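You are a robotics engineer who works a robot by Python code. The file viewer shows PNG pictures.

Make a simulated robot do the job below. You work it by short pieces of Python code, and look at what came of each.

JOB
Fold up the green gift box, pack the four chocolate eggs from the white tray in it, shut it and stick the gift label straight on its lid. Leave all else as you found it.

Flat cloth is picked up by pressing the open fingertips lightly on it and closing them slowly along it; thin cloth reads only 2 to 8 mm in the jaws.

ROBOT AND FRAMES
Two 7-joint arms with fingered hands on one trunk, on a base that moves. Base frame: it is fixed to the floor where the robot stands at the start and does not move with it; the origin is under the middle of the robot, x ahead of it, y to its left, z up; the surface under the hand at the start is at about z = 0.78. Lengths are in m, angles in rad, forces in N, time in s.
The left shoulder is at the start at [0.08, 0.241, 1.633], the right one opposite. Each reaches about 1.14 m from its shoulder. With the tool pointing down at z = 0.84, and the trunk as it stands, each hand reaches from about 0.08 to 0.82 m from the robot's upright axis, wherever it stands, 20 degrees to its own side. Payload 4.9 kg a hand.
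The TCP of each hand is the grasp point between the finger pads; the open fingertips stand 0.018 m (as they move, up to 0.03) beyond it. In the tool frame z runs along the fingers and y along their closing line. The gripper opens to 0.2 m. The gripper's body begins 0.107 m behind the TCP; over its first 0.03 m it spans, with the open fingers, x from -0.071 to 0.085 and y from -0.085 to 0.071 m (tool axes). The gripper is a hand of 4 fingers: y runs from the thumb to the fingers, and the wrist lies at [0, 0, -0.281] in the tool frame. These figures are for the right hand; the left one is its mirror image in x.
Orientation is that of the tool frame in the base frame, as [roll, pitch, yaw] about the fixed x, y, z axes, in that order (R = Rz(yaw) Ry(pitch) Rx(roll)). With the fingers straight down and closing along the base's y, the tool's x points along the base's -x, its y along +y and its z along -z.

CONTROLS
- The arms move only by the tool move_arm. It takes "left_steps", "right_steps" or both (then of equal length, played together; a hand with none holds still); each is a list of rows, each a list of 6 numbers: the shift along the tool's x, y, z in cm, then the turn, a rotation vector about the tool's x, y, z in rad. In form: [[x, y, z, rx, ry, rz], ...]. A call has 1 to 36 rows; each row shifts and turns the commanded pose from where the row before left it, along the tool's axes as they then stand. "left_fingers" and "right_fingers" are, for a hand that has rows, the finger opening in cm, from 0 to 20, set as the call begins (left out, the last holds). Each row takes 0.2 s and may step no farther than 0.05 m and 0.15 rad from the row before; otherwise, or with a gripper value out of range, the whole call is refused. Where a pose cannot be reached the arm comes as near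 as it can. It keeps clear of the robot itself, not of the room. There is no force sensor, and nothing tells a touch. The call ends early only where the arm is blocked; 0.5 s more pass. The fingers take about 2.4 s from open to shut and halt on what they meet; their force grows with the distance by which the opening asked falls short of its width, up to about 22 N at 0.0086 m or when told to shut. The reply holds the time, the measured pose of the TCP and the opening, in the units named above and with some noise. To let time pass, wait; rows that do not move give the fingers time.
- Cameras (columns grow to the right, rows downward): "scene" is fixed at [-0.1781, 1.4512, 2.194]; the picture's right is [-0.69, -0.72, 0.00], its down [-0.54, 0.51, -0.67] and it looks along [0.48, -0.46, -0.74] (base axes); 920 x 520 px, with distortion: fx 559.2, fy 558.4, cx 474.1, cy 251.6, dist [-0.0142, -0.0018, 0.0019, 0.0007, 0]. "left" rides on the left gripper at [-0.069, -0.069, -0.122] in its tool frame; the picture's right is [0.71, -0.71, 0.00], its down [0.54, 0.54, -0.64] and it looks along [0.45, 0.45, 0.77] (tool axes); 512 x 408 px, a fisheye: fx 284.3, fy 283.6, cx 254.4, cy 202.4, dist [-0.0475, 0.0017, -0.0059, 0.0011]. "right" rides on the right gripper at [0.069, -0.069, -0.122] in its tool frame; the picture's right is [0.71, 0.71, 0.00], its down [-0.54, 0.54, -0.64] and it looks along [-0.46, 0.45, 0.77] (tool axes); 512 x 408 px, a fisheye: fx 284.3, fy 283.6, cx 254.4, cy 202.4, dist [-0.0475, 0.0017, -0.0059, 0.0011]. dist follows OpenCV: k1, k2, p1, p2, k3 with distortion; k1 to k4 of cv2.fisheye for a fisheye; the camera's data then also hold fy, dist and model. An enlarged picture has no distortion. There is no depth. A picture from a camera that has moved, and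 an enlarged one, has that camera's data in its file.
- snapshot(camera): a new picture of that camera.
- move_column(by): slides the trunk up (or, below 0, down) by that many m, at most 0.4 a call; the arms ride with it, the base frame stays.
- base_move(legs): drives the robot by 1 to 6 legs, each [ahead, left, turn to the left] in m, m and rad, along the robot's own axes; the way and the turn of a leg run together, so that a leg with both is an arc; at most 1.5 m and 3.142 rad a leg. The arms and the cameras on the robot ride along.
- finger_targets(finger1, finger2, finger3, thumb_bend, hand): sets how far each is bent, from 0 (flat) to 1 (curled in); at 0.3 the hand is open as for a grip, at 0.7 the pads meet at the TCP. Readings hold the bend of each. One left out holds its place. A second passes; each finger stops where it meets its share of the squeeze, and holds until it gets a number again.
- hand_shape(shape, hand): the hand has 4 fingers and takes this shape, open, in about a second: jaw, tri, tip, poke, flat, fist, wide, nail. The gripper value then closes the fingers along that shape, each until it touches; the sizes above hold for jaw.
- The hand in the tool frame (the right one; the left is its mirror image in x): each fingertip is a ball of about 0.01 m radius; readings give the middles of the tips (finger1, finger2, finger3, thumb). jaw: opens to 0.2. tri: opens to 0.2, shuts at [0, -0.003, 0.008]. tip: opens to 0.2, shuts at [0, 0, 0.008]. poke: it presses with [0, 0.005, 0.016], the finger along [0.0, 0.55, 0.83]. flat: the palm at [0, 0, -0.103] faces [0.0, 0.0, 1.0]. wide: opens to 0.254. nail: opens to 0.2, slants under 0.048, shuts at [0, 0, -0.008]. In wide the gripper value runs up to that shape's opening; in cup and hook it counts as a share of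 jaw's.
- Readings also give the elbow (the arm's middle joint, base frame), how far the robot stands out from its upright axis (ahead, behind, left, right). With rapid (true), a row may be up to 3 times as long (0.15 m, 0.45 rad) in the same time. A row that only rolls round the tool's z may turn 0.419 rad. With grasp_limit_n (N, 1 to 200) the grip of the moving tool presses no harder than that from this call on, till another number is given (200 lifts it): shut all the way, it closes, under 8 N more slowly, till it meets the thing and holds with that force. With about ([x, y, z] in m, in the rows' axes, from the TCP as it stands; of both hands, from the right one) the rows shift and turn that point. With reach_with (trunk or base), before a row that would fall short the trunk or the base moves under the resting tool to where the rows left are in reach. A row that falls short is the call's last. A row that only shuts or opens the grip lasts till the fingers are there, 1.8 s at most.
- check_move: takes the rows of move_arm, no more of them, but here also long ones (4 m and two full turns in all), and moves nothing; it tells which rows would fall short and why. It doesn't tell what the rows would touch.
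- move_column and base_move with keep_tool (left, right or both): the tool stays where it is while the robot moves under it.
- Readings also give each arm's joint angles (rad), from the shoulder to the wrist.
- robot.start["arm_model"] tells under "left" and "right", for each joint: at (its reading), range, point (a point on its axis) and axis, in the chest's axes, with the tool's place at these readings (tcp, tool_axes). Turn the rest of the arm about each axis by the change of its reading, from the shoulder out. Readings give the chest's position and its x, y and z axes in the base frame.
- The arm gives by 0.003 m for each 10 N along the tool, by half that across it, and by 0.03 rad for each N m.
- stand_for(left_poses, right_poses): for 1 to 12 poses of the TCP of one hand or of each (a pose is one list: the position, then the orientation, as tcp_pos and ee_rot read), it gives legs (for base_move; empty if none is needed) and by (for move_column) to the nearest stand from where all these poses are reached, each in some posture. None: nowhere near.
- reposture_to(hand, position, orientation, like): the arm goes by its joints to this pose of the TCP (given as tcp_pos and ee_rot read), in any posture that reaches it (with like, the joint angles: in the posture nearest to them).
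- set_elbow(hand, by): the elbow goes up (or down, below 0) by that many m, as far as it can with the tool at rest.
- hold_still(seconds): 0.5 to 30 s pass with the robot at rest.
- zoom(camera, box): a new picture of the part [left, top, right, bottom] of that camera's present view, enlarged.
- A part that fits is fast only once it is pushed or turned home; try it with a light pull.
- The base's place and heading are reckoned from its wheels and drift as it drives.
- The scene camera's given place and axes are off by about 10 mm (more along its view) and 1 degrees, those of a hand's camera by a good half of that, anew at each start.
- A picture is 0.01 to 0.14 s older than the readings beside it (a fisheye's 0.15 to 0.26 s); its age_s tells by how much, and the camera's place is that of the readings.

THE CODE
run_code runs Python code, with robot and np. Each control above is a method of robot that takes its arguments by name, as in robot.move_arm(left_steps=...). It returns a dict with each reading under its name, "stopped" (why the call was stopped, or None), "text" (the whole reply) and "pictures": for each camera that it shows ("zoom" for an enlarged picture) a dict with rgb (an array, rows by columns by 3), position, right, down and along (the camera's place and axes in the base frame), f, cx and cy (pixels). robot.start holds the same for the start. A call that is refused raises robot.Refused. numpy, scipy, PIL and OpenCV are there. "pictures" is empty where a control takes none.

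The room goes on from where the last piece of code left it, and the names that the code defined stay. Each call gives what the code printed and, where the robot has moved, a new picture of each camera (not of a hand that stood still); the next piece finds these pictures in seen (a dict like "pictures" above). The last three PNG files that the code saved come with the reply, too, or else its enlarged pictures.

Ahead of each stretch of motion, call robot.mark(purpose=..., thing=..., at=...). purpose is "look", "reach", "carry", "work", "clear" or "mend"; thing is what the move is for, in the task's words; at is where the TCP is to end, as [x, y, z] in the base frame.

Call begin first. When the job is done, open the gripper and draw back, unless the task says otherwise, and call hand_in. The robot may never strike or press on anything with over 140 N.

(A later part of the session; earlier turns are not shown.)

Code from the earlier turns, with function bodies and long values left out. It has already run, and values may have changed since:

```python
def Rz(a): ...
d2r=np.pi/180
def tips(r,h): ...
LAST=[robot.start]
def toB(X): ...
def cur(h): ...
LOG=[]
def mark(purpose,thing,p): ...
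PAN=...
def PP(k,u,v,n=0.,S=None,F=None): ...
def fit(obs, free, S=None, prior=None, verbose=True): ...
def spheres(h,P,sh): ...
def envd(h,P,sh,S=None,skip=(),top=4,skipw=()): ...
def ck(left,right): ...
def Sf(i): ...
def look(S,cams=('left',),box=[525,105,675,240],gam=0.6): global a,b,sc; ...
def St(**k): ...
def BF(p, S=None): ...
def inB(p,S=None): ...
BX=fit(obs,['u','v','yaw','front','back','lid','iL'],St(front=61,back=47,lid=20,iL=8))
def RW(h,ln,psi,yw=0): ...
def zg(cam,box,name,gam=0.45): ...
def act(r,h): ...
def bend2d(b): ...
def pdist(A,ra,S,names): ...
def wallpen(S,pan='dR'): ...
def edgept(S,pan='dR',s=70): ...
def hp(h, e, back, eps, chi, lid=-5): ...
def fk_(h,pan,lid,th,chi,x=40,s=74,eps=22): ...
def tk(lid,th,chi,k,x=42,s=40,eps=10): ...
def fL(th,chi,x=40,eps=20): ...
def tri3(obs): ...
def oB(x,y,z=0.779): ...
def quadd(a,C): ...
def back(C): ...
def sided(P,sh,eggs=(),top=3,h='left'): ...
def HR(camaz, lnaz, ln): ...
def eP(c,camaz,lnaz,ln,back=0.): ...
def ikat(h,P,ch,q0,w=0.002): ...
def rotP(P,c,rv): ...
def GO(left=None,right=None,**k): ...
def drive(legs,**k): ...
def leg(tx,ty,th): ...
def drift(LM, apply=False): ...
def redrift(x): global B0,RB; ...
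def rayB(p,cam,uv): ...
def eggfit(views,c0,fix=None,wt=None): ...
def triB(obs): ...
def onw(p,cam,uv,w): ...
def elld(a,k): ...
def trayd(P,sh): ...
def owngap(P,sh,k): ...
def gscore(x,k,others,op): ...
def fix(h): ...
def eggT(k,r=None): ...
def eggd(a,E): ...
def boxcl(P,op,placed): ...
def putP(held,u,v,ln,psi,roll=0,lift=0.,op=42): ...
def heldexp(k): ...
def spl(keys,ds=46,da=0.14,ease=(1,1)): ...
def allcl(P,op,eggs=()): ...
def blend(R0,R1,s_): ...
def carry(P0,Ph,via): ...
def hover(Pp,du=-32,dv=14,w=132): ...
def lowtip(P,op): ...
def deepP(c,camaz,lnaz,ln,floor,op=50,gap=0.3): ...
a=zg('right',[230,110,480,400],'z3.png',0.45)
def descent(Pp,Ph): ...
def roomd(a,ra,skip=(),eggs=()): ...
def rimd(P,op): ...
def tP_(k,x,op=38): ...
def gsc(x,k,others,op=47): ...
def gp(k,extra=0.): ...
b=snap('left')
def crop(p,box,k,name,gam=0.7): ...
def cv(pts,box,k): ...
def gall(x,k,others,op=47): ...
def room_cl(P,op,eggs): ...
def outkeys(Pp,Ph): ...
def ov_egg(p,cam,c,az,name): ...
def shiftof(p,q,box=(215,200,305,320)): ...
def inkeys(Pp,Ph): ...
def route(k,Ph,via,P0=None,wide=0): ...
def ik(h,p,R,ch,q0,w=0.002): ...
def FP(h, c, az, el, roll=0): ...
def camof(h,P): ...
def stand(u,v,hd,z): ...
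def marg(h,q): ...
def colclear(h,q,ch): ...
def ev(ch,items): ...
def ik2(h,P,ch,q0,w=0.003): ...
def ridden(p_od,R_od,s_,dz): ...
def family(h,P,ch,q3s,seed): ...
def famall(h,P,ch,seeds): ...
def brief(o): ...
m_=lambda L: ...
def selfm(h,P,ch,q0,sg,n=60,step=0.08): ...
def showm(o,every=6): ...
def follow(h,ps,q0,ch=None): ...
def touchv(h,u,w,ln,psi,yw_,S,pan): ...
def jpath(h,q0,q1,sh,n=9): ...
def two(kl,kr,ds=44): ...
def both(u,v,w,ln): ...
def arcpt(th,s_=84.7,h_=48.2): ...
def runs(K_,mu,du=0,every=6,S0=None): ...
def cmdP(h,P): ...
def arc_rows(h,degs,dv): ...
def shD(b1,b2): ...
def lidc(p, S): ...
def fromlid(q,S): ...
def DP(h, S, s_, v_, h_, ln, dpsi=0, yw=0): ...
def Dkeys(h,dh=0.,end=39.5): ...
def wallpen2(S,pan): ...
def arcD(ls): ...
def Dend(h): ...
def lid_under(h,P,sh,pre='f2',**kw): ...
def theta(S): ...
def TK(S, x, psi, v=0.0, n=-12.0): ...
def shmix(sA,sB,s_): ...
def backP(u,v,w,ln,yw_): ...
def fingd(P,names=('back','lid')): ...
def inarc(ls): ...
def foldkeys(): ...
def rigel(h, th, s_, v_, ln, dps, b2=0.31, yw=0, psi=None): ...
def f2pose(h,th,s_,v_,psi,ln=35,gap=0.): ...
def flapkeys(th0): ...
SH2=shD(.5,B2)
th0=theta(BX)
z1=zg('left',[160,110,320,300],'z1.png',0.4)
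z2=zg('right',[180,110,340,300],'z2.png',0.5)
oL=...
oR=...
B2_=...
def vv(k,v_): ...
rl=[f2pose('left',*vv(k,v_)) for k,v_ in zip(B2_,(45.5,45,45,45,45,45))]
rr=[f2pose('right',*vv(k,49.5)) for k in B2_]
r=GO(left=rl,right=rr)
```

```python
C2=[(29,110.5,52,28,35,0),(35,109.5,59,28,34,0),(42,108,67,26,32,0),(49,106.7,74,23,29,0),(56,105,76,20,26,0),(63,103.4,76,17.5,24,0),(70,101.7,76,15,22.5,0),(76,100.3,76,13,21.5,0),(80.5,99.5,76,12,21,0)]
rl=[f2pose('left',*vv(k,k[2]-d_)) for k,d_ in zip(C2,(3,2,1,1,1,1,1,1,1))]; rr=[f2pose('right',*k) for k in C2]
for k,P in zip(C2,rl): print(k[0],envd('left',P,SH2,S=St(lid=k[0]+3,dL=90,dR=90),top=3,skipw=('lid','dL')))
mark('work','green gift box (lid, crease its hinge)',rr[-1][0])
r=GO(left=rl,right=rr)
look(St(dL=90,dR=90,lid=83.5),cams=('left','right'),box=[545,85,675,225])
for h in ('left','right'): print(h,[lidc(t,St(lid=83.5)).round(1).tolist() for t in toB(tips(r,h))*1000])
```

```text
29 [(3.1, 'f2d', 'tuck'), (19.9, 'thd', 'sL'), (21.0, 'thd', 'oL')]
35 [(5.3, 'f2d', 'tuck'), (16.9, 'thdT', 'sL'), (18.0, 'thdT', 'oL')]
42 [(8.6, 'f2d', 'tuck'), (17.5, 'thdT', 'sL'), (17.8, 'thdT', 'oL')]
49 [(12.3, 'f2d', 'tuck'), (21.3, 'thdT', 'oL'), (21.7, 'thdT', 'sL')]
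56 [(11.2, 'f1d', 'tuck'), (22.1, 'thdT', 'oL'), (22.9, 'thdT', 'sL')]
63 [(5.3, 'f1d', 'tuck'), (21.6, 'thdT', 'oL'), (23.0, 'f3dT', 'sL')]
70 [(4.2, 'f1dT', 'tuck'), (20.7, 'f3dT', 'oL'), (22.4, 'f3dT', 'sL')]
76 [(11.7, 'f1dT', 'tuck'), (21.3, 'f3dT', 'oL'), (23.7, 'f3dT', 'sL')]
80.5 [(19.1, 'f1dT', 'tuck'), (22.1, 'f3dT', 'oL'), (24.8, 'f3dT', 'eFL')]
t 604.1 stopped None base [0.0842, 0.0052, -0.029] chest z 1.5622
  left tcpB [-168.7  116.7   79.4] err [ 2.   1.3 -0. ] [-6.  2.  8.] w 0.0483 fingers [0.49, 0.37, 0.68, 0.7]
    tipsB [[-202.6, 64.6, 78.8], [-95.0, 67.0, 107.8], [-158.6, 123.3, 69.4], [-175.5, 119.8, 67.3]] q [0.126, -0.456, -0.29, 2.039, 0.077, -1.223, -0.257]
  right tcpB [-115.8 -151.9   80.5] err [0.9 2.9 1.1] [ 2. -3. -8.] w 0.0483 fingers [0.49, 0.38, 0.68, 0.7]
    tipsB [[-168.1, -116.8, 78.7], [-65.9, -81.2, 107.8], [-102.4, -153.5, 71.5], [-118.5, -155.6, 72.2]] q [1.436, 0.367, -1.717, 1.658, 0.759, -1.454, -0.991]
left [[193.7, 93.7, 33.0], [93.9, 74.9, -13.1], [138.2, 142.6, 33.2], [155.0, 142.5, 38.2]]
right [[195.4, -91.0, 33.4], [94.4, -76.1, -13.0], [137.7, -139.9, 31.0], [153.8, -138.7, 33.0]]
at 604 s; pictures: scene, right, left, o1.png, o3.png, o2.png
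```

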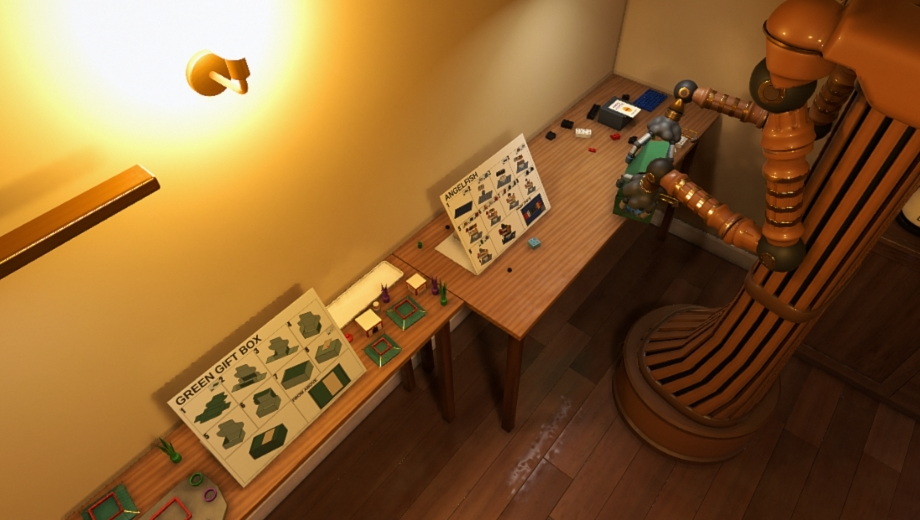

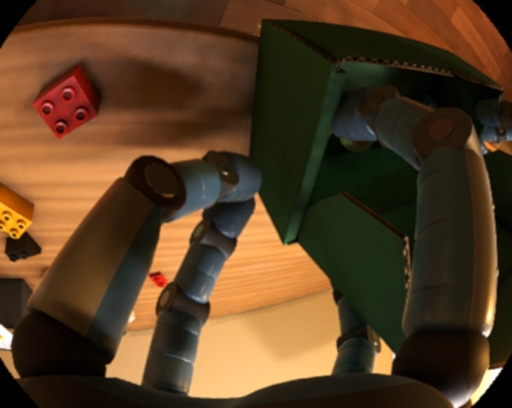

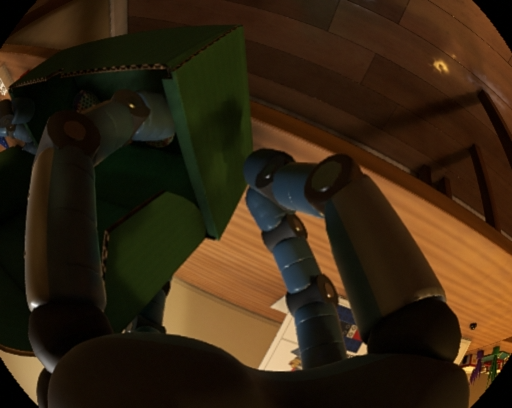

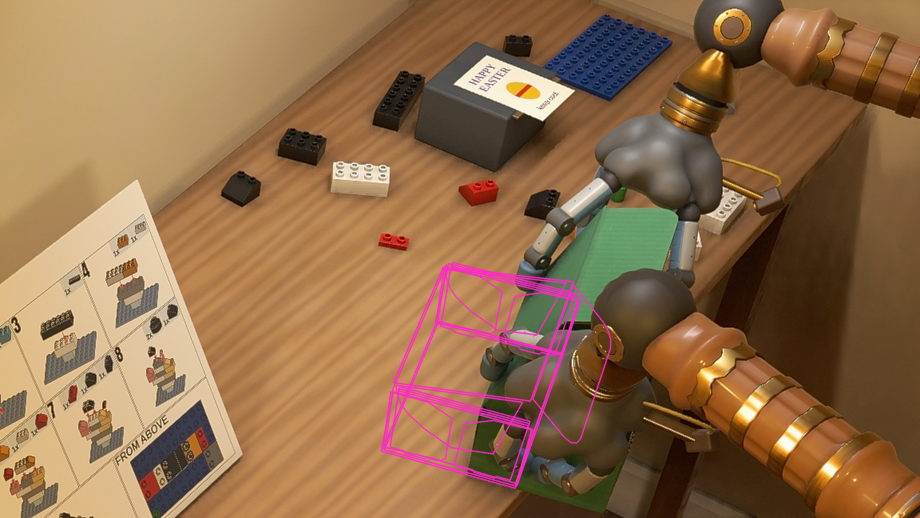

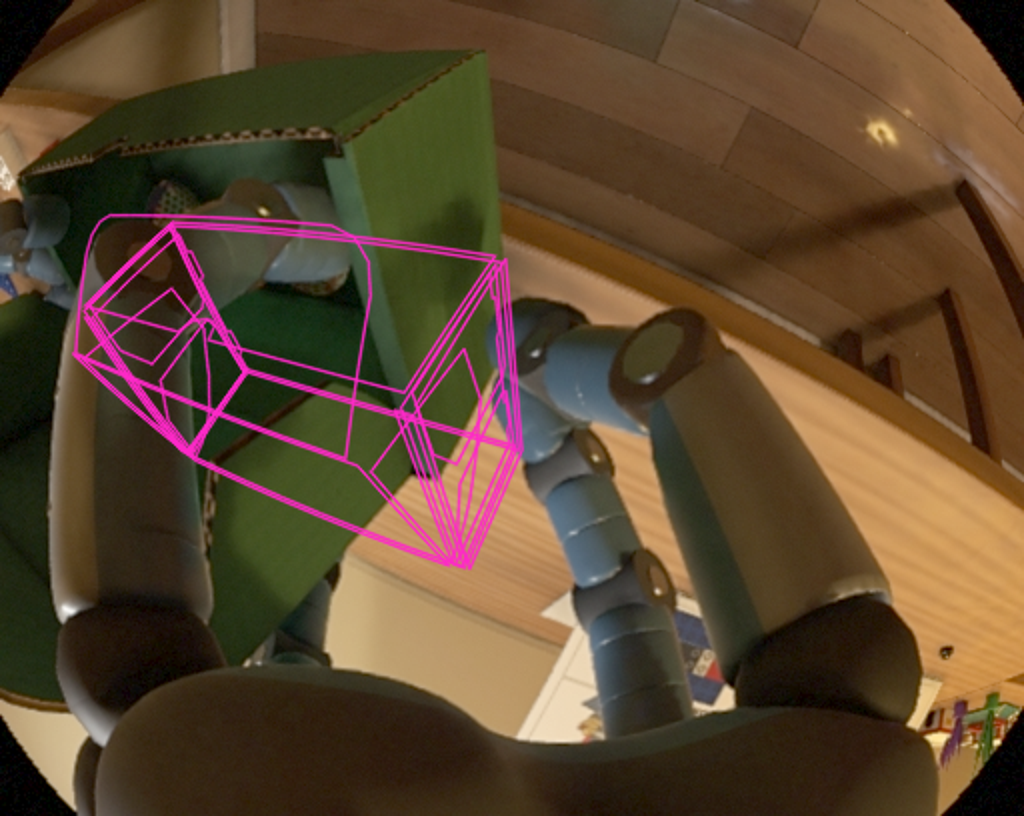

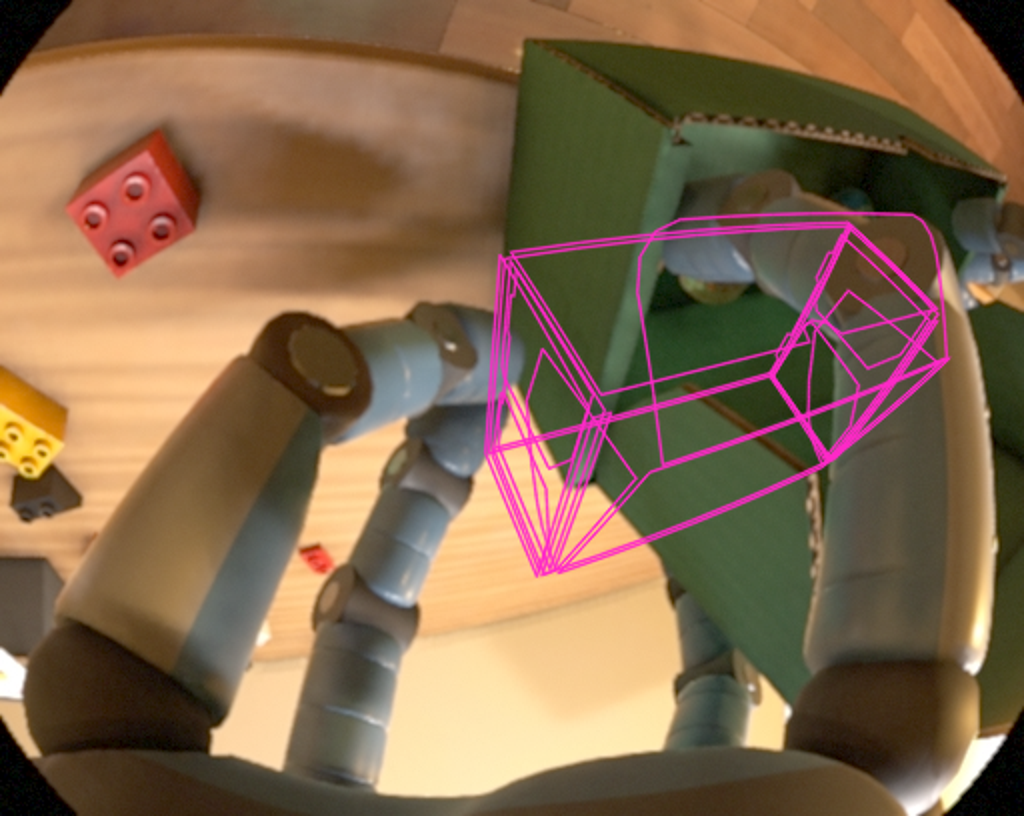

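```python
z1=zg('left',[0,0,330,380],'z1.png',0.4); z2=zg('right',[200,0,512,380],'z2.png',0.45); z3=zg('scene',[600,125,680,235],'z3.png',0.7)
```

```text
at 604 s; pictures: z1.png, z2.png, z3.png
```

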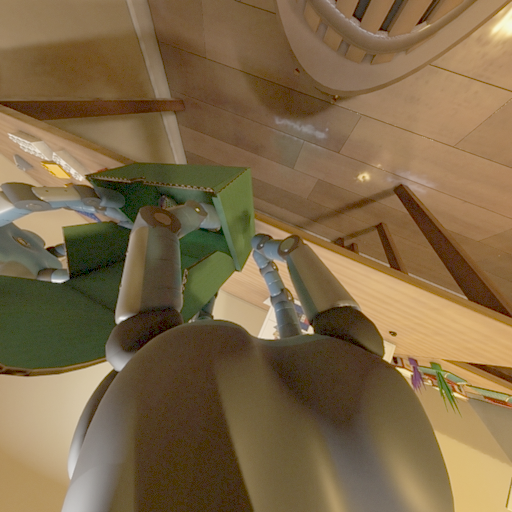

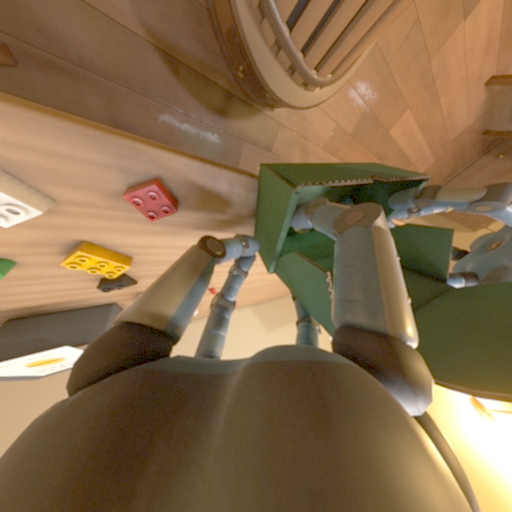

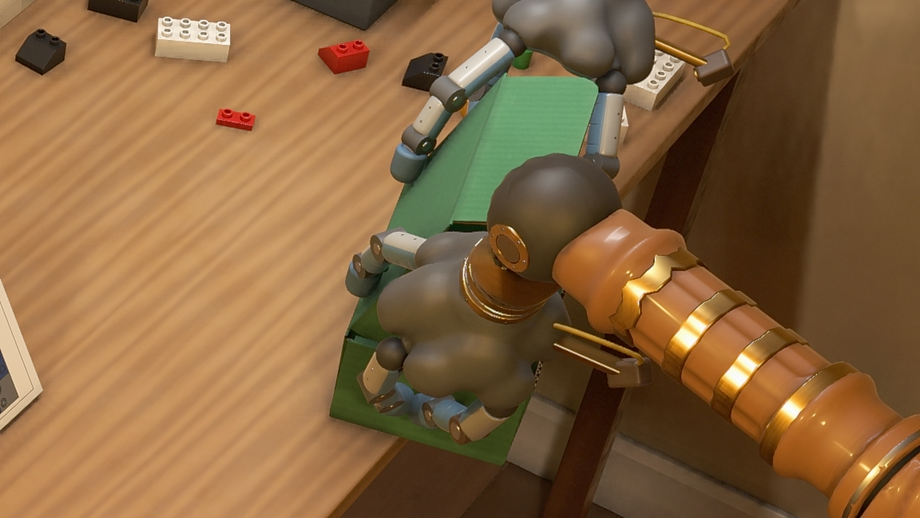

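```python
BXprev=dict(BX)
h2=lambda x,y:(x/2,y/2)
obs=[('left',b,h2(485,52),'base',(-67.5,109,-1)),('left',b,h2(338,137),'front',(-143.5,105,0)),('left',b,h2(20,178),'front',(-143.5,-105,0)),('left',b,h2(332,385),'dL',(202,166.5,0)),('left',b,h2(212,462),'dL',(243,166.5,0)),
('right',a,h2(527,40),'base',(-67.5,-109,-1)),('right',a,h2(677,121),'front',(-143.5,-105,0)),('right',a,h2(1005,182),'front',(-143.5,105,0)),('right',a,h2(685,385),'dR',(202,-166.5,0)),('right',a,h2(812,474),'dR',(243,-166.5,0)),
('scene',z3,(331,416),'base',(67.5,109,-1)),('scene',z3,(501,464),'base',(-67.5,109,-1)),('scene',z3,(503,78),'tuck',(276,-93,-1.5)),('scene',z3,(453,223),'tuck',(276,93,-1.5)),('scene',z3,(595,82),'tuck',(345,-83,-1.5))]
S1=fit(obs,['u','v','yaw','lid','dL','dR','tuck'],St(u=-150,v=-20,lid=25,dL=88,dR=88))
S2=fit(obs,['u','v','yaw','lid','dL','dR','tuck','pitch','roll','w'],S1)
look(S2,cams=('left','right'),box=[590,110,690,240])
for h in ('left','right'): print(h,[inB(t,S1).round(1).tolist() for t in toB(tips(r,h))*1000],envd(h,act(r,h),shD(.49,.375),S=S2,top=6))
for cam,p,uv in (('scene',z3,(400,440)),('scene',z3,(320,505)),('scene',z3,(660,160)),('right',a,h2(518,72)),('right',a,h2(300,36)),('left',b,h2(502,232)),('left',b,h2(800,330))): print(cam,onw(p,cam,uv,0))
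print([ (PP('base',u_,v_,S=S1)).round(0).tolist() for u_,v_ in ((-67,108),(67,108),(67,-108),(-67,-108))])
```

```text
{'u': -146.5, 'v': -18.1, 'yaw': 11.4, 'lid': 26.8, 'dL': 85.5, 'dR': 85.5, 'tuck': 49.5} res [1.7 1.5 1.5 0.9 1.  1.6 1.6 1.  0.7 1.2 2.7 2.6 2.5 2.1 1.4]
{'u': -146.4, 'v': -18.4, 'yaw': 11.3, 'lid': 26.7, 'dL': 85.6, 'dR': 85.4, 'tuck': 49.6, 'pitch': -0.0, 'roll': -0.1, 'w': -0.1} res [1.6 1.4 1.5 1.  1.  1.8 1.6 1.1 0.6 1.  2.8 2.6 2.5 1.8 1.4]
left [[-38.7, 92.2, 78.8], [67.3, 73.3, 107.8], [16.0, 141.0, 69.4], [-1.3, 141.0, 67.3]] [(-5.2, 'f2dT', 'lid'), (-2.7, 'f1dT', 'iL'), (-1.2, 'f1dT', 'sL'), (1.3, 'f1dT', 'eFL'), (3.8, 'f1dT', 'oL'), (7.1, 'f2p', 'dL')]
right [[-40.6, -92.5, 78.7], [66.7, -77.7, 107.8], [16.6, -141.4, 71.5], [0.4, -140.3, 72.2]] [(-5.7, 'f2dT', 'lid'), (-3.0, 'f1dT', 'iR'), (-1.5, 'f1dT', 'sR'), (1.1, 'f1dT', 'eFR'), (3.5, 'f1dT', 'oR'), (6.3, 'f2p', 'dR')]
scene [-157.4   92.4    0. ]
scene [-136.7  190.9    0. ]
scene [-199.1 -350.7    0. ]
right [-178.8 -136.     0. ]
right [-185.  -205.6    0. ]
left [-159.7   88.5    0. ]
left [-167.6  210.     0. ]
[[-233.0, 75.0, 2.0], [-102.0, 101.0, 2.0], [-60.0, -111.0, 2.0], [-191.0, -137.0, 2.0]]
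at 604 s; pictures: o1.png, o3.png, o2.png
```

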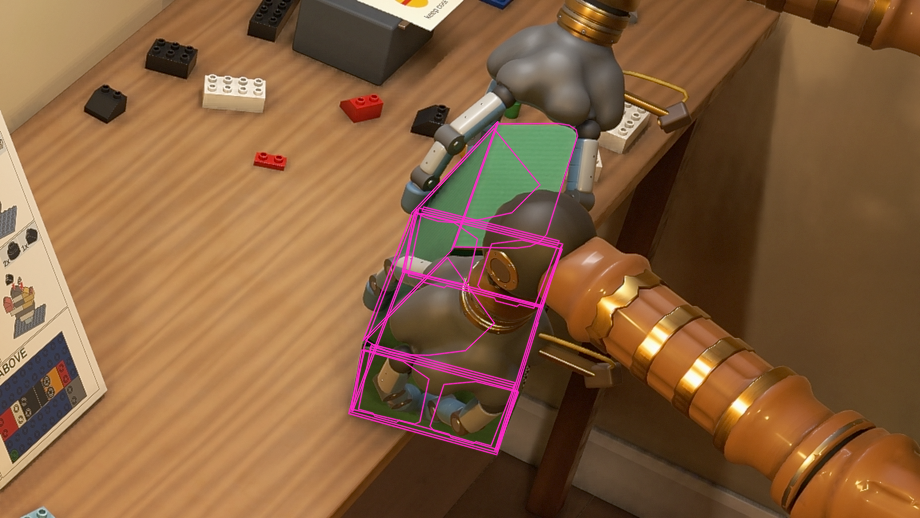

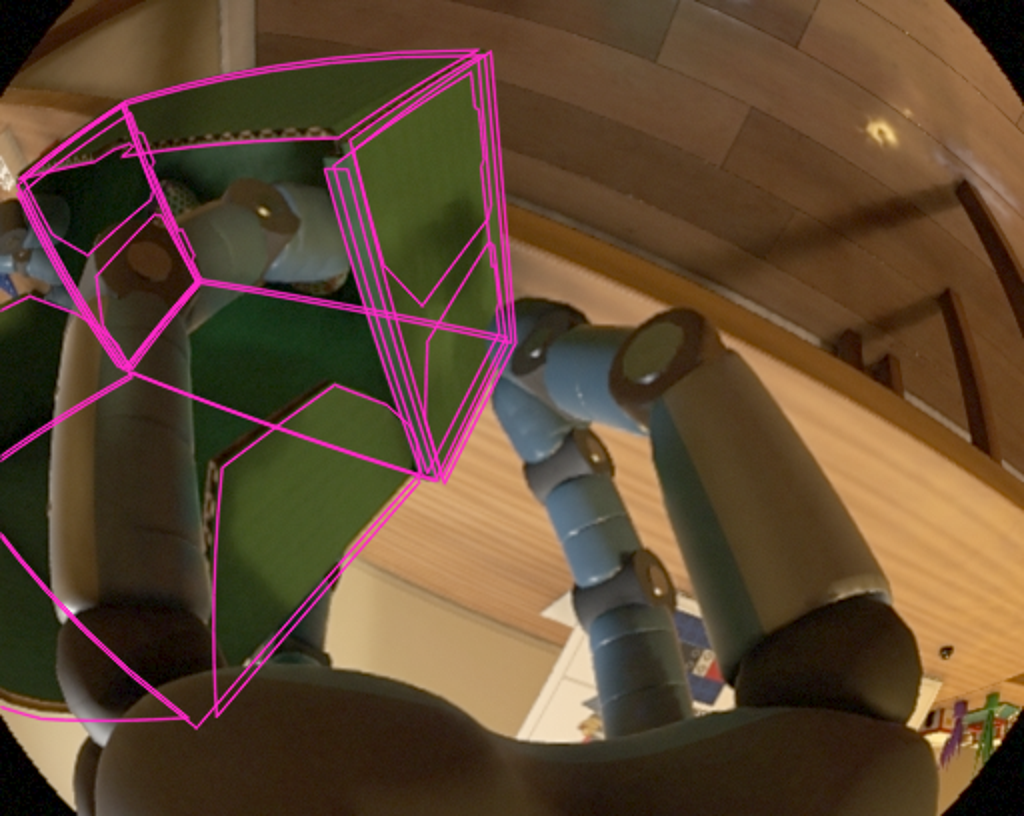

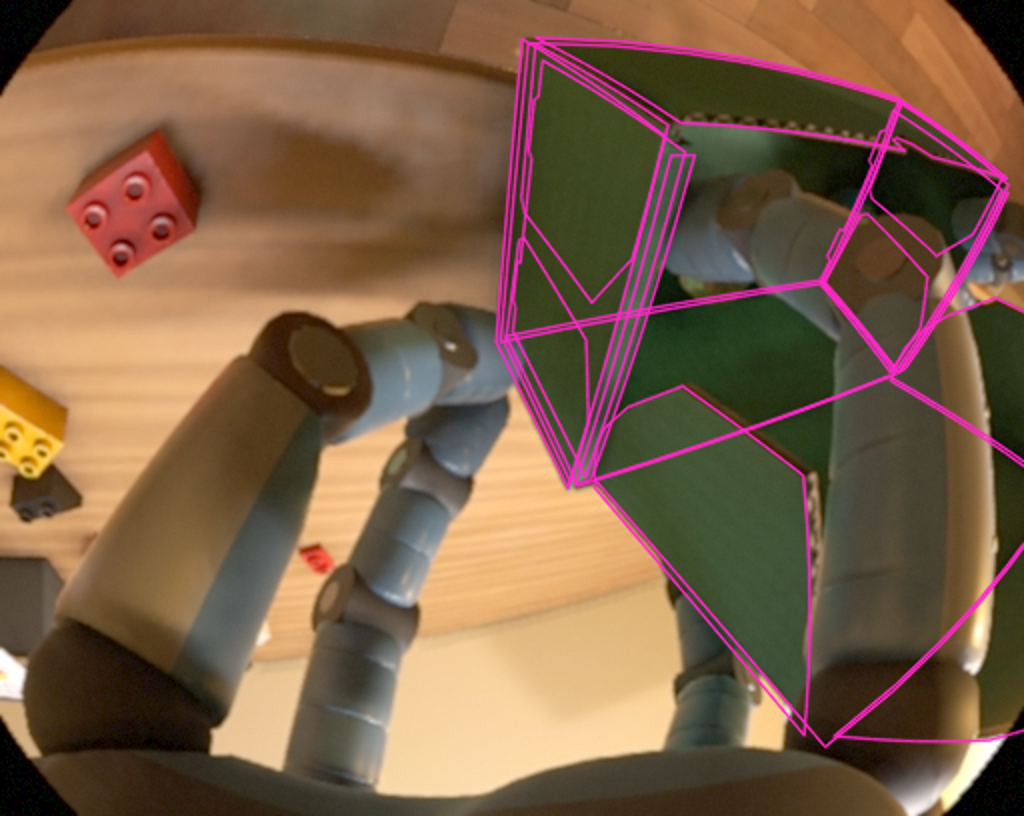

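```python
BX.update({k:float(S1[k]) for k in ('u','v','yaw','lid','dL','dR','tuck')})
for h in ('left','right'):
    print(h,(np.array(LOG[-2][h+'_fingertips'])*1000).round(1).tolist()); print('   ',(np.array(LOG[-1][h+'_fingertips'])*1000).round(1).tolist())
    for P,nm in ((cur(h),'cmd'),(act(r,h),'act')):
        a_,ra,na=spheres(h,P,SH2); print('   ',nm,{n:inB(a_[i]).round(1).tolist() for i,n in enumerate(na) if n.endswith('T')})
    a_,ra,na=spheres(h,act(r,h),shD(.49,.375)); print([(n,inB(a_[i]).round(0).tolist()) for i,n in enumerate(na) if n[:2]=='f1'])
for bb in (0,.1,.2,.3,.5,.7,.85,1): print(bb,np.round(bend2d(bb)).tolist())
S3=fit(obs,['u','v','yaw','lid','back','dL','dR','tuck'],S1)
```

```text
left [[-59.0, 0.3, 8.4], [1.4, 89.9, 8.2], [12.0, -0.2, 8.4], [-0.3, -11.6, 8.3]]
    [[-61.6, 0.7, 8.2], [1.1, 92.9, 9.2], [12.3, 0.4, 9.7], [-0.3, -11.6, 8.3]]
    cmd {'f1dT': [-40.6, 93.3, 78.2], 'f2dT': [61.6, 73.4, 107.7], 'f3dT': [11.6, 139.5, 71.1], 'thdT': [-2.2, 139.5, 68.2]}
    act {'f1dT': [-38.0, 93.8, 78.5], 'f2dT': [64.4, 74.9, 107.8], 'f3dT': [13.7, 140.3, 71.0], 'thdT': [-0.1, 140.2, 68.1]}
[('f1p', [-60.0, 139.0, 188.0]), ('f1p', [-63.0, 128.0, 175.0]), ('f1p', [-66.0, 118.0, 163.0]), ('f1p', [-69.0, 108.0, 151.0]), ('f1p', [-72.0, 97.0, 139.0]), ('f1m', [-68.0, 96.0, 130.0]), ('f1m', [-64.0, 94.0, 121.0]), ('f1m', [-61.0, 92.0, 112.0]), ('f1m', [-57.0, 90.0, 103.0]), ('f1d', [-51.0, 91.0, 95.0]), ('f1d', [-46.0, 91.0, 87.0]), ('f1dT', [-40.0, 92.0, 79.0])]
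right [[59.6, -0.1, 8.2], [0.5, 90.3, 8.3], [-12.9, 0.9, 10.0], [-0.4, -7.5, 5.8]]
    [[62.4, -0.1, 8.8], [-4.1, 90.2, 9.0], [-13.2, 1.9, 9.2], [-0.4, -7.5, 5.8]]
    cmd {'f1dT': [-40.8, -97.3, 78.2], 'f2dT': [61.4, -77.6, 107.7], 'f3dT': [11.3, -143.6, 71.1], 'thdT': [-2.5, -143.6, 68.2]}
    act {'f1dT': [-39.0, -94.3, 79.2], 'f2dT': [63.3, -75.5, 109.0], 'f3dT': [12.7, -141.0, 72.2], 'thdT': [-1.1, -140.8, 69.2]}
[('f1p', [-61.0, -139.0, 188.0]), ('f1p', [-64.0, -128.0, 176.0]), ('f1p', [-67.0, -118.0, 164.0]), ('f1p', [-70.0, -108.0, 152.0]), ('f1p', [-73.0, -98.0, 139.0]), ('f1m', [-69.0, -96.0, 130.0]), ('f1m', [-65.0, -94.0, 122.0]), ('f1m', [-62.0, -92.0, 113.0]), ('f1m', [-58.0, -91.0, 104.0]), ('f1d', [-52.0, -91.0, 96.0]), ('f1d', [-47.0, -92.0, 88.0]), ('f1dT', [-41.0, -93.0, 79.0])]
0 [[58.0, -112.0], [108.0, -71.0], [127.0, -37.0], [145.0, -12.0]]
0.1 [[58.0, -112.0], [106.0, -68.0], [121.0, -32.0], [134.0, -5.0]]
0.2 [[58.0, -112.0], [101.0, -63.0], [114.0, -26.0], [122.0, 2.0]]
0.3 [[58.0, -112.0], [95.0, -59.0], [108.0, -22.0], [110.0, 8.0]]
0.5 [[58.0, -112.0], [88.0, -54.0], [77.0, -17.0], [60.0, 8.0]]
0.7 [[58.0, -112.0], [48.0, -48.0], [32.0, -12.0], [10.0, 8.0]]
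0.85 [[58.0, -112.0], [45.0, -48.0], [13.0, -25.0], [-16.0, -22.0]]
1 [[58.0, -112.0], [36.0, -51.0], [-1.0, -39.0], [-26.0, -56.0]]
{'u': -146.6, 'v': -18.4, 'yaw': 11.3, 'lid': 28.5, 'back': 85.8, 'dL': 86.3, 'dR': 86.4, 'tuck': 48.9} res [1.6 1.5 1.3 0.9 1.1 1.8 1.4 1.1 0.7 1.8 2.5 2.6 2.1 2.1 0.9]
at 604 s; pictures: none, as the robot has not moved
```

```python
def fine(h,P,sh,pre):
    a_,ra,na=spheres(h,P,sh); A=[];Rr=[]
    for i in range(len(a_)):
        if na[i][:2] in pre:
            A.append(a_[i]); Rr.append(ra[i])
            if i+1<len(a_) and na[i+1][:2]==na[i][:2]:
                for s_ in (.33,.66): A.append(a_[i]*(1-s_)+a_[i+1]*s_); Rr.append(ra[i]*(1-s_)+ra[i+1]*s_)
    return np.array(A),np.array(Rr)
def wallgap(h,P,sh,pre,S=None):
    A,Rr=fine(h,P,sh,pre); k='L' if h=='left' else 'R'; return pdist(A,Rr,S or BX,['o'+k,'s'+k,'i'+k]).min()
from scipy.optimize import brentq
def Tpose(h,ln,psi,yw,u1,w1,inter,S=None):
    # f1 tip at (u1,.,w1) inside the side wall, pressed out by inter
    S=S or BX; sg=1 if h=='left' else -1; R=Rz((S['yaw']-BX['yaw'])*d2r)@RW(h,ln,psi,yw*sg); t=SH2[0][-1]; tip=np.array([-sg*t[0],0,t[1]])
    f=lambda v_:(BF((u1,sg*v_,w1),S)-R@tip,R)
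    v0=brentq(lambda v_:wallgap(h,f(v_),SH2,('f1',),S),60,97); return f(v0+inter)
def thmax(h,P,sh,pre,names,tuck=51):
    A,Rr=fine(h,P,sh,pre)
    for t in np.arange(0,90,1.):
        if pdist(A,Rr,St(lid=t+90-BX['back'],dL=88,dR=88,tuck=tuck),names).min()<0: return t
    return 90
def thhold(h,P,sh):
    A,Rr=fine(h,P,sh,('f2',))
    for t in np.arange(88,-10,-0.5):
        if pdist(A,Rr,St(lid=t+90-BX['back']),['lid']).min()<0: return t
    return -10
for ln,psi,yw in ((21,12,0),(30,16,0),(40,20,0),(48,22,0),(55,22,0),(45,22,-10),(45,22,10),(45,30,0),(52,30,0)):
    P=Tpose('left',ln,psi,yw,-39,77,3); a_,ra,na=spheres('left',P,SH2); T={n[:2]:inB(a_[i]).round(0).tolist() for i,n in enumerate(na) if n.endswith('T')}
    print(ln,psi,yw,T,'out gap',round(wallgap('left',P,SH2,('f3','th')),1),'hold',[thhold('left',P,shD(.5,b_)) for b_ in (.38,.45,.5,.55)],'f1 free',[thmax('left',P,shD(b_,.38),('f1',),['lid','tuck','dL']) for b_ in (.3,.15,0)],envd('left',P,SH2,top=2,skipw=('lid','oL','sL','iL','eFL','eBL')))
```

```text
21 12 0 {'f1': [-39.0, 92.0, 77.0], 'f2': [63.0, 72.0, 106.0], 'f3': [13.0, 138.0, 70.0], 'th': [-1.0, 138.0, 67.0]} out gap 18.4 hold [np.float64(40.5), np.float64(68.5), np.float64(83.0), np.float64(88.0)] f1 free [np.float64(47.0), np.float64(44.0), np.float64(43.0)] [(4.7, 'f2p', 'dL'), (10.0, 'f1d', 'front')]
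30 16 0 {'f1': [-39.0, 91.0, 77.0], 'f2': [60.0, 73.0, 116.0], 'f3': [15.0, 134.0, 67.0], 'th': [2.0, 134.0, 63.0]} out gap 14.0 hold [np.float64(34.0), np.float64(57.0), np.float64(73.0), np.float64(86.0)] f1 free [np.float64(52.0), np.float64(50.0), np.float64(49.0)] [(4.5, 'f2m', 'dL'), (8.7, 'f1d', 'front')]
40 20 0 {'f1': [-39.0, 89.0, 77.0], 'f2': [56.0, 73.0, 126.0], 'f3': [18.0, 127.0, 64.0], 'th': [5.0, 127.0, 59.0]} out gap 7.3 hold [np.float64(31.5), np.float64(50.0), np.float64(65.5), np.float64(80.0)] f1 free [np.float64(59.0), np.float64(56.0), np.float64(54.0)] [(0.5, 'f2m', 'dL'), (7.1, 'f1d', 'front')]
48 22 0 {'f1': [-39.0, 88.0, 77.0], 'f2': [53.0, 73.0, 131.0], 'f3': [21.0, 121.0, 61.0], 'th': [8.0, 121.0, 56.0]} out gap 0.7 hold [np.float64(30.5), np.float64(47.5), np.float64(62.5), np.float64(78.0)] f1 free [np.float64(61.0), np.float64(58.0), np.float64(57.0)] [(-1.3, 'f2m', 'dL'), (6.2, 'f1d', 'front')]
55 22 0 {'f1': [-39.0, 85.0, 77.0], 'f2': [53.0, 73.0, 133.0], 'f3': [22.0, 114.0, 58.0], 'th': [9.0, 114.0, 53.0]} out gap -6.3 hold [np.float64(30.5), np.float64(47.5), np.float64(62.5), np.float64(78.5)] f1 free [np.float64(63.0), np.float64(60.0), np.float64(58.0)] [(-1.4, 'f2m', 'dL'), (5.9, 'f1d', 'front')]
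45 22 -10 {'f1': [-39.0, 87.0, 77.0], 'f2': [50.0, 56.0, 131.0], 'f3': [25.0, 111.0, 63.0], 'th': [12.0, 113.0, 58.0]} out gap -9.2 hold [np.float64(34.5), np.float64(50.0), np.float64(63.5), np.float64(77.5)] f1 free [np.float64(63.0), np.float64(60.0), np.float64(58.0)] [(2.4, 'f2m', 'dL'), (7.2, 'f1d', 'front')]
45 22 10 {'f1': [-39.0, 90.0, 77.0], 'f2': [55.0, 91.0, 131.0], 'f3': [13.0, 134.0, 63.0], 'th': [0.0, 132.0, 58.0]} out gap 12.1 hold [np.float64(29.5), np.float64(48.0), np.float64(61.0), np.float64(68.5)] f1 free [np.float64(58.0), np.float64(56.0), np.float64(55.0)] [(-4.8, 'f2d', 'dL'), (5.6, 'f1d', 'front')]
45 30 0 {'f1': [-39.0, 87.0, 77.0], 'f2': [45.0, 72.0, 143.0], 'f3': [21.0, 122.0, 71.0], 'th': [9.0, 122.0, 64.0]} out gap 2.5 hold [np.float64(31.5), np.float64(44.0), np.float64(54.5), np.float64(67.0)] f1 free [np.float64(62.0), np.float64(60.0), np.float64(60.0)] [(-8.1, 'f2m', 'dL'), (3.7, 'f1d', 'front')]
52 30 0 {'f1': [-39.0, 85.0, 77.0], 'f2': [44.0, 72.0, 145.0], 'f3': [23.0, 115.0, 68.0], 'th': [11.0, 115.0, 61.0]} out gap -4.6 hold [np.float64(31.5), np.float64(43.5), np.float64(54.5), np.float64(67.5)] f1 free [np.float64(64.0), np.float64(62.0), np.float64(61.0)] [(-8.0, 'f2m', 'dL'), (2.9, 'f1m', 'front')]
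at 604 s; pictures: none, as the robot has not moved
```

```python
def carry(P,S0,S1_,dv=0.,dw=0.):
    return (BF(inB(P[0],S0)+[0,dv,dw],S1_),Rz((S1_['yaw']-S0['yaw'])*d2r)@P[1])
TG=dict(u=-40.,v=-8.,yaw=-4.)
PLc=cur('left'); PRc=cur('right'); rl=[];rr=[];SS=[]
for s_,sp in ((0,1),(.02,1),(.07,1),(.16,1),(.29,1),(.44,1),(.59,1),(.73,1),(.85,1),(.94,1),(.985,1),(1,1)):
    sy=np.clip((s_-.15)/.85,0,1)
    S=St(u=BX['u']+(TG['u']-BX['u'])*s_,v=BX['v']+(TG['v']-BX['v'])*(s_*2-s_*s_*1.0),yaw=BX['yaw']+(TG['yaw']-BX['yaw'])*sy); SS.append(S)
    rl.append(carry(PLc,BX,S,2.5,1.0)); rr.append(carry(PRc,BX,S,-2.5,1.0))
print(ck(rl,rr))
for h,ps in (('left',rl),('right',rr)):
    for q,e,el in follow(h,ps,LAST[0][h+'_joint angles'])[::3]: print(h,q.round(2),round(e,1),el.round(0))
    print(envd(h,ps[-1],SH2,S=SS[-1],skipw=tuple(PAN)))
print(robot.start['arm_model']['left']['range'],robot.start['arm_model']['right']['range'])
```

```text
every row is in reach
left [ 0.12 -0.45 -0.29  2.03  0.07 -1.24 -0.26] 0.0 [-624.  372.  362.]
left [ 0.13 -0.41 -0.28  2.01  0.09 -1.25 -0.27] 0.0 [-609.  369.  357.]
left [ 0.13 -0.26 -0.22  1.91  0.21 -1.34 -0.45] 0.0 [-541.  363.  340.]
left [ 0.14 -0.13 -0.18  1.8   0.29 -1.39 -0.59] 0.0 [-482.  356.  334.]
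[(58.7, 'thdT', 'table'), (127.1, 'f3m', 'CARD'), (210.9, 'f3p', 'BRICK'), (342.2, 'f2d', 'WALL')]
right [ 1.4   0.38 -1.69  1.63  0.77 -1.45 -1.  ] 0.0 [-564. -267.  367.]
right [ 1.3   0.39 -1.61  1.6   0.79 -1.44 -0.99] 0.0 [-547. -271.  370.]
right [ 1.23  0.37 -1.54  1.57  0.75 -1.39 -0.86] 0.0 [-535. -263.  368.]
right [ 1.16  0.36 -1.48  1.55  0.71 -1.35 -0.75] 0.0 [-525. -258.  368.]
[(58.7, 'thdT', 'table'), (77.4, 'thm', 'BRICK'), (190.0, 'f3p', 'DISP'), (306.3, 'f2dT', 'CARD')]
[[-1.8675, 1.8675], [-1.15192, 2.16421], [-2.56563, 2.56563], [0.03491, 2.56563], [-2.86234, 2.86234], [-2.00713, 2.00713], [-3.00197, 3.00197]] [[-1.8675, 1.8675], [-1.15192, 2.16421], [-2.56563, 2.56563], [0.03491, 2.56563], [-2.86234, 2.86234], [-2.00713, 2.00713], [-3.00197, 3.00197]]
at 604 s; pictures: scene
```

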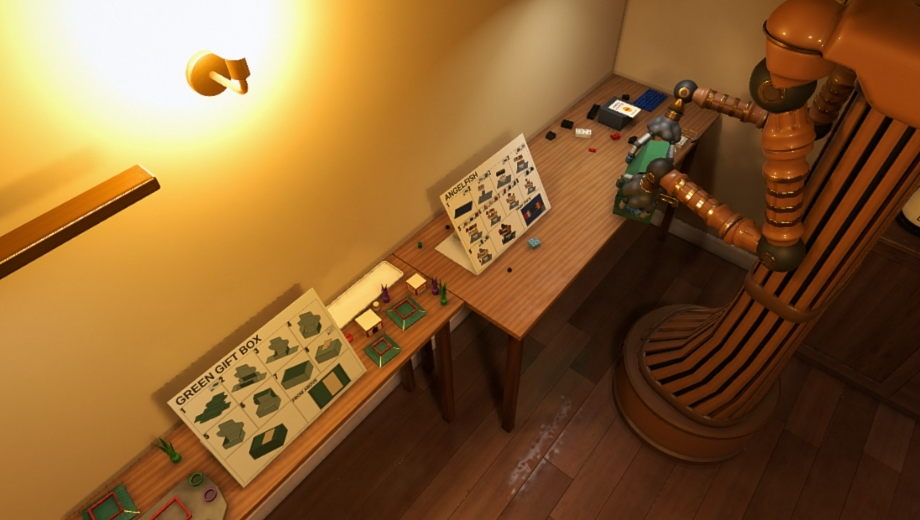

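```python
rl=[(p-[0,0,.5],R) for p,R in rl]; rr=[(p-[0,0,.5],R) for p,R in rr]
mark('mend','green gift box (slid to the table edge; draw it back)',rr[-1][0])
r=GO(left=rl,right=rr)
BX.update(TG)
look(BX,cams=('left','right'),box=[545,85,675,225])
for h in ('left','right'): print(h,[inB(t).round(1).tolist() for t in toB(tips(r,h))*1000],(np.array(r[h+'_fingertips'])*1000).round(1).tolist())
```

```text
t 607.0 stopped None base [0.0842, 0.0052, -0.029] chest z 1.5627
  left tcpB [-26.8 129.9  79.6] err [ 1.   0.2 -0.3] [-3.  4. 16.] w 0.0481 fingers [0.49, 0.39, 0.68, 0.7]
    tipsB [[-75.7, 89.3, 78.0], [26.5, 64.7, 107.1], [-15.3, 133.6, 69.6], [-32.6, 134.7, 67.5]] q [0.122, -0.115, -0.157, 1.787, 0.298, -1.389, -0.597]
  right tcpB [ -47.3 -144.8   80.6] err [0.4 5.3 0.7] [ 0. -3. -6.] w 0.0473 fingers [0.49, 0.38, 0.68, 0.7]
    tipsB [[-87.1, -96.5, 78.4], [16.5, -87.3, 108.6], [-34.8, -149.9, 71.7], [-50.8, -147.7, 72.3]] q [1.175, 0.333, -1.48, 1.578, 0.675, -1.358, -0.728]
left [[-42.4, 94.6, 78.0], [61.2, 77.2, 107.1], [14.7, 143.0, 69.6], [-2.6, 142.9, 67.5]] [[-63.0, -2.0, 8.2], [-1.7, 88.2, 8.2], [12.3, 0.4, 9.7], [-0.3, -11.6, 8.3]]
right [[-40.8, -91.6, 78.4], [61.9, -75.2, 108.6], [15.1, -141.2, 71.7], [-1.1, -140.1, 72.3]] [[61.9, 1.2, 9.6], [-0.2, 89.9, 8.4], [-13.2, 1.9, 9.2], [-0.4, -7.5, 5.8]]
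at 607 s; pictures: scene, right, left, o1.png, o3.png, o2.png
```

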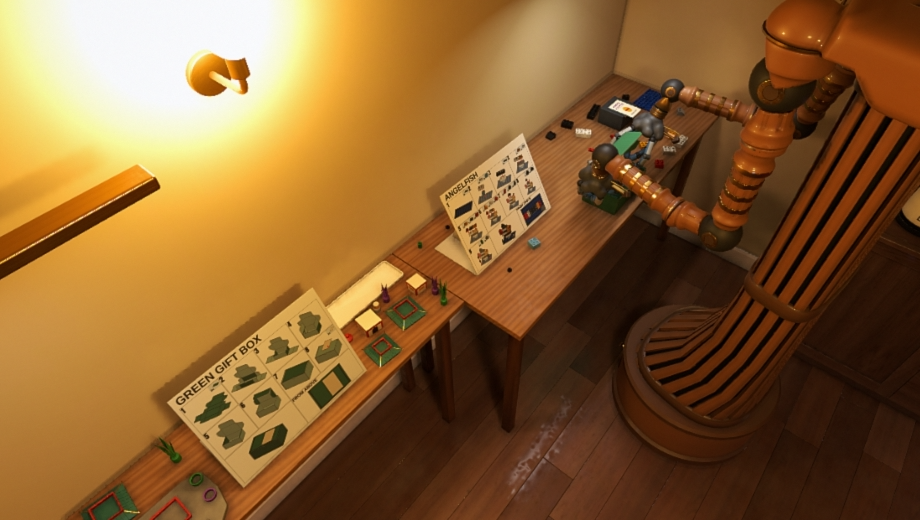

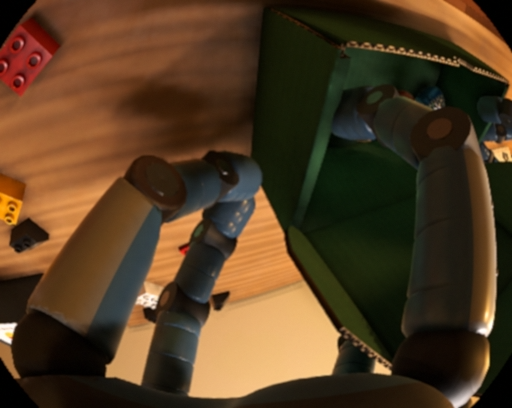

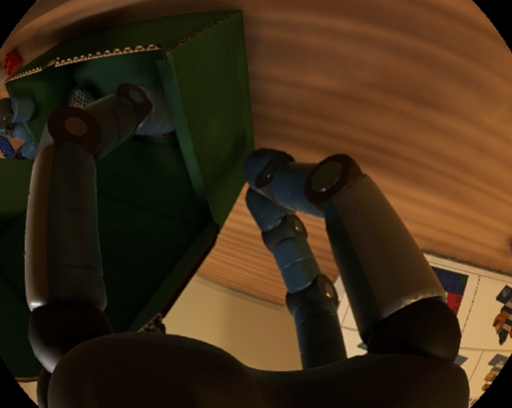

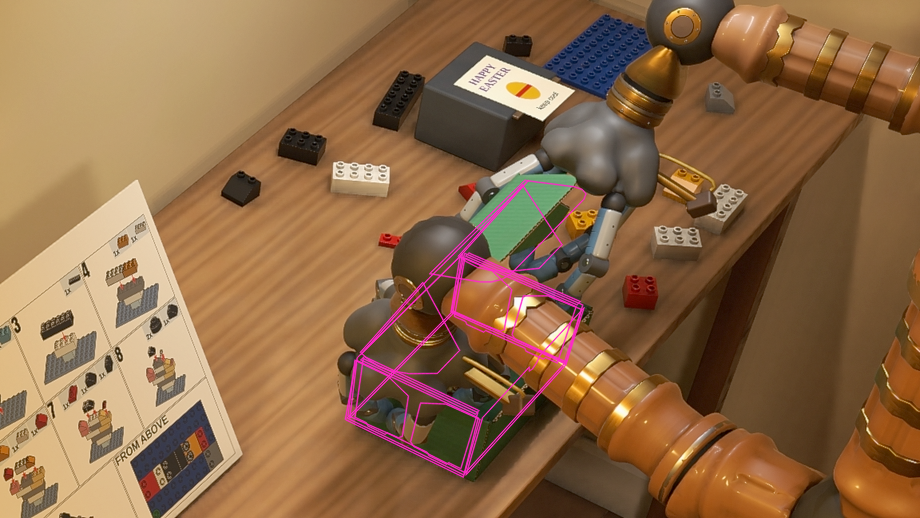

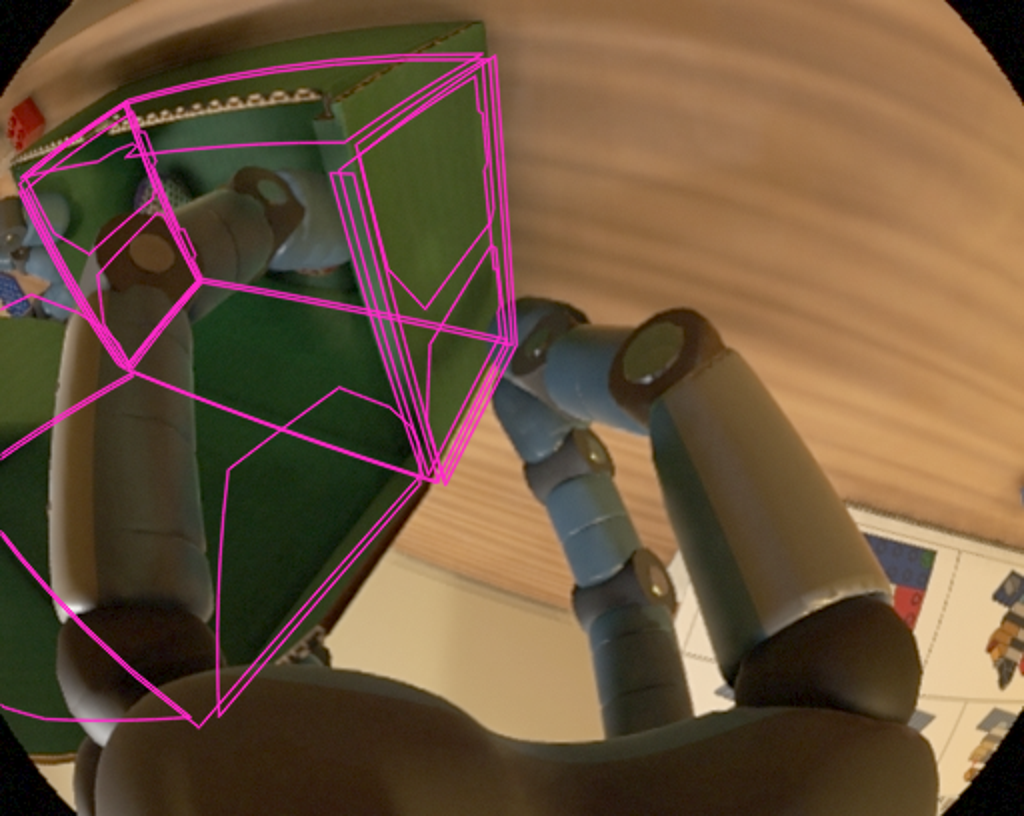

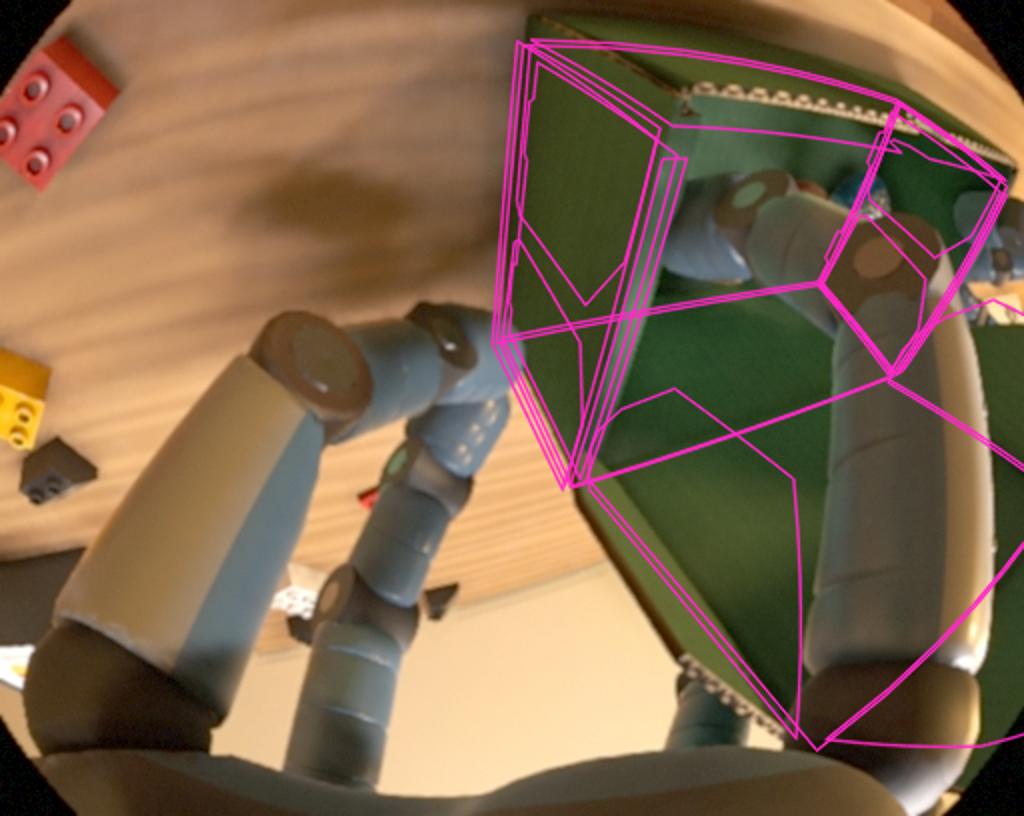

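```python
z3=zg('scene',[570,110,660,230],'z3.png',0.7)
obs=[('left',b,h2(484,22),'base',(-67.5,109,-1)),('left',b,h2(325,97),'front',(-143.5,105,0)),('left',b,h2(12,162),'front',(-143.5,-105,0)),('left',b,h2(322,630),'dL',(243,166.5,0)),
('right',a,h2(530,16),'base',(-67.5,-109,-1)),('right',a,h2(687,90),'front',(-143.5,-105,0)),('right',a,h2(1016,164),'front',(-143.5,105,0)),('right',a,h2(683,660),'dR',(243,-166.5,0)),('right',a,h2(578,505),'dR',(202,-166.5,0))]
S1=fit(obs,['u','v','yaw','lid','dL','dR'],St(u=-50,lid=10,dL=55,dR=55))
look(S1,cams=('left','right'),box=[570,110,660,230])
for h in ('left','right'): print(h,[inB(t,S1).round(1).tolist() for t in toB(tips(r,h))*1000],envd(h,act(r,h),shD(.49,.38),S=S1,top=6))
```

```text
{'u': -51.4, 'v': -6.1, 'yaw': -3.3, 'lid': 17.0, 'dL': 57.1, 'dR': 55.3} res [2.7 2.  1.7 0.2 3.4 1.2 2.1 0.7 0.6]
left [[-29.8, 93.9, 78.0], [73.7, 75.2, 107.1], [28.0, 141.6, 69.6], [10.6, 141.6, 67.5]] [(-3.5, 'f1dT', 'iL'), (-2.0, 'f1dT', 'sL'), (0.2, 'f2dT', 'lid'), (0.9, 'f2p', 'dL'), (1.0, 'f1dT', 'eFL'), (3.0, 'f1dT', 'oL')]
right [[-30.5, -92.3, 78.4], [72.4, -77.2, 108.6], [24.9, -142.6, 71.7], [8.7, -141.3, 72.3]] [(-3.8, 'f1dT', 'iR'), (-3.2, 'f2dT', 'lid'), (-2.2, 'f1dT', 'sR'), (-1.6, 'f2p', 'dR'), (0.5, 'f1dT', 'eFR'), (2.7, 'f1dT', 'oR')]
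at 607 s; pictures: o1.png, o3.png, o2.png
```

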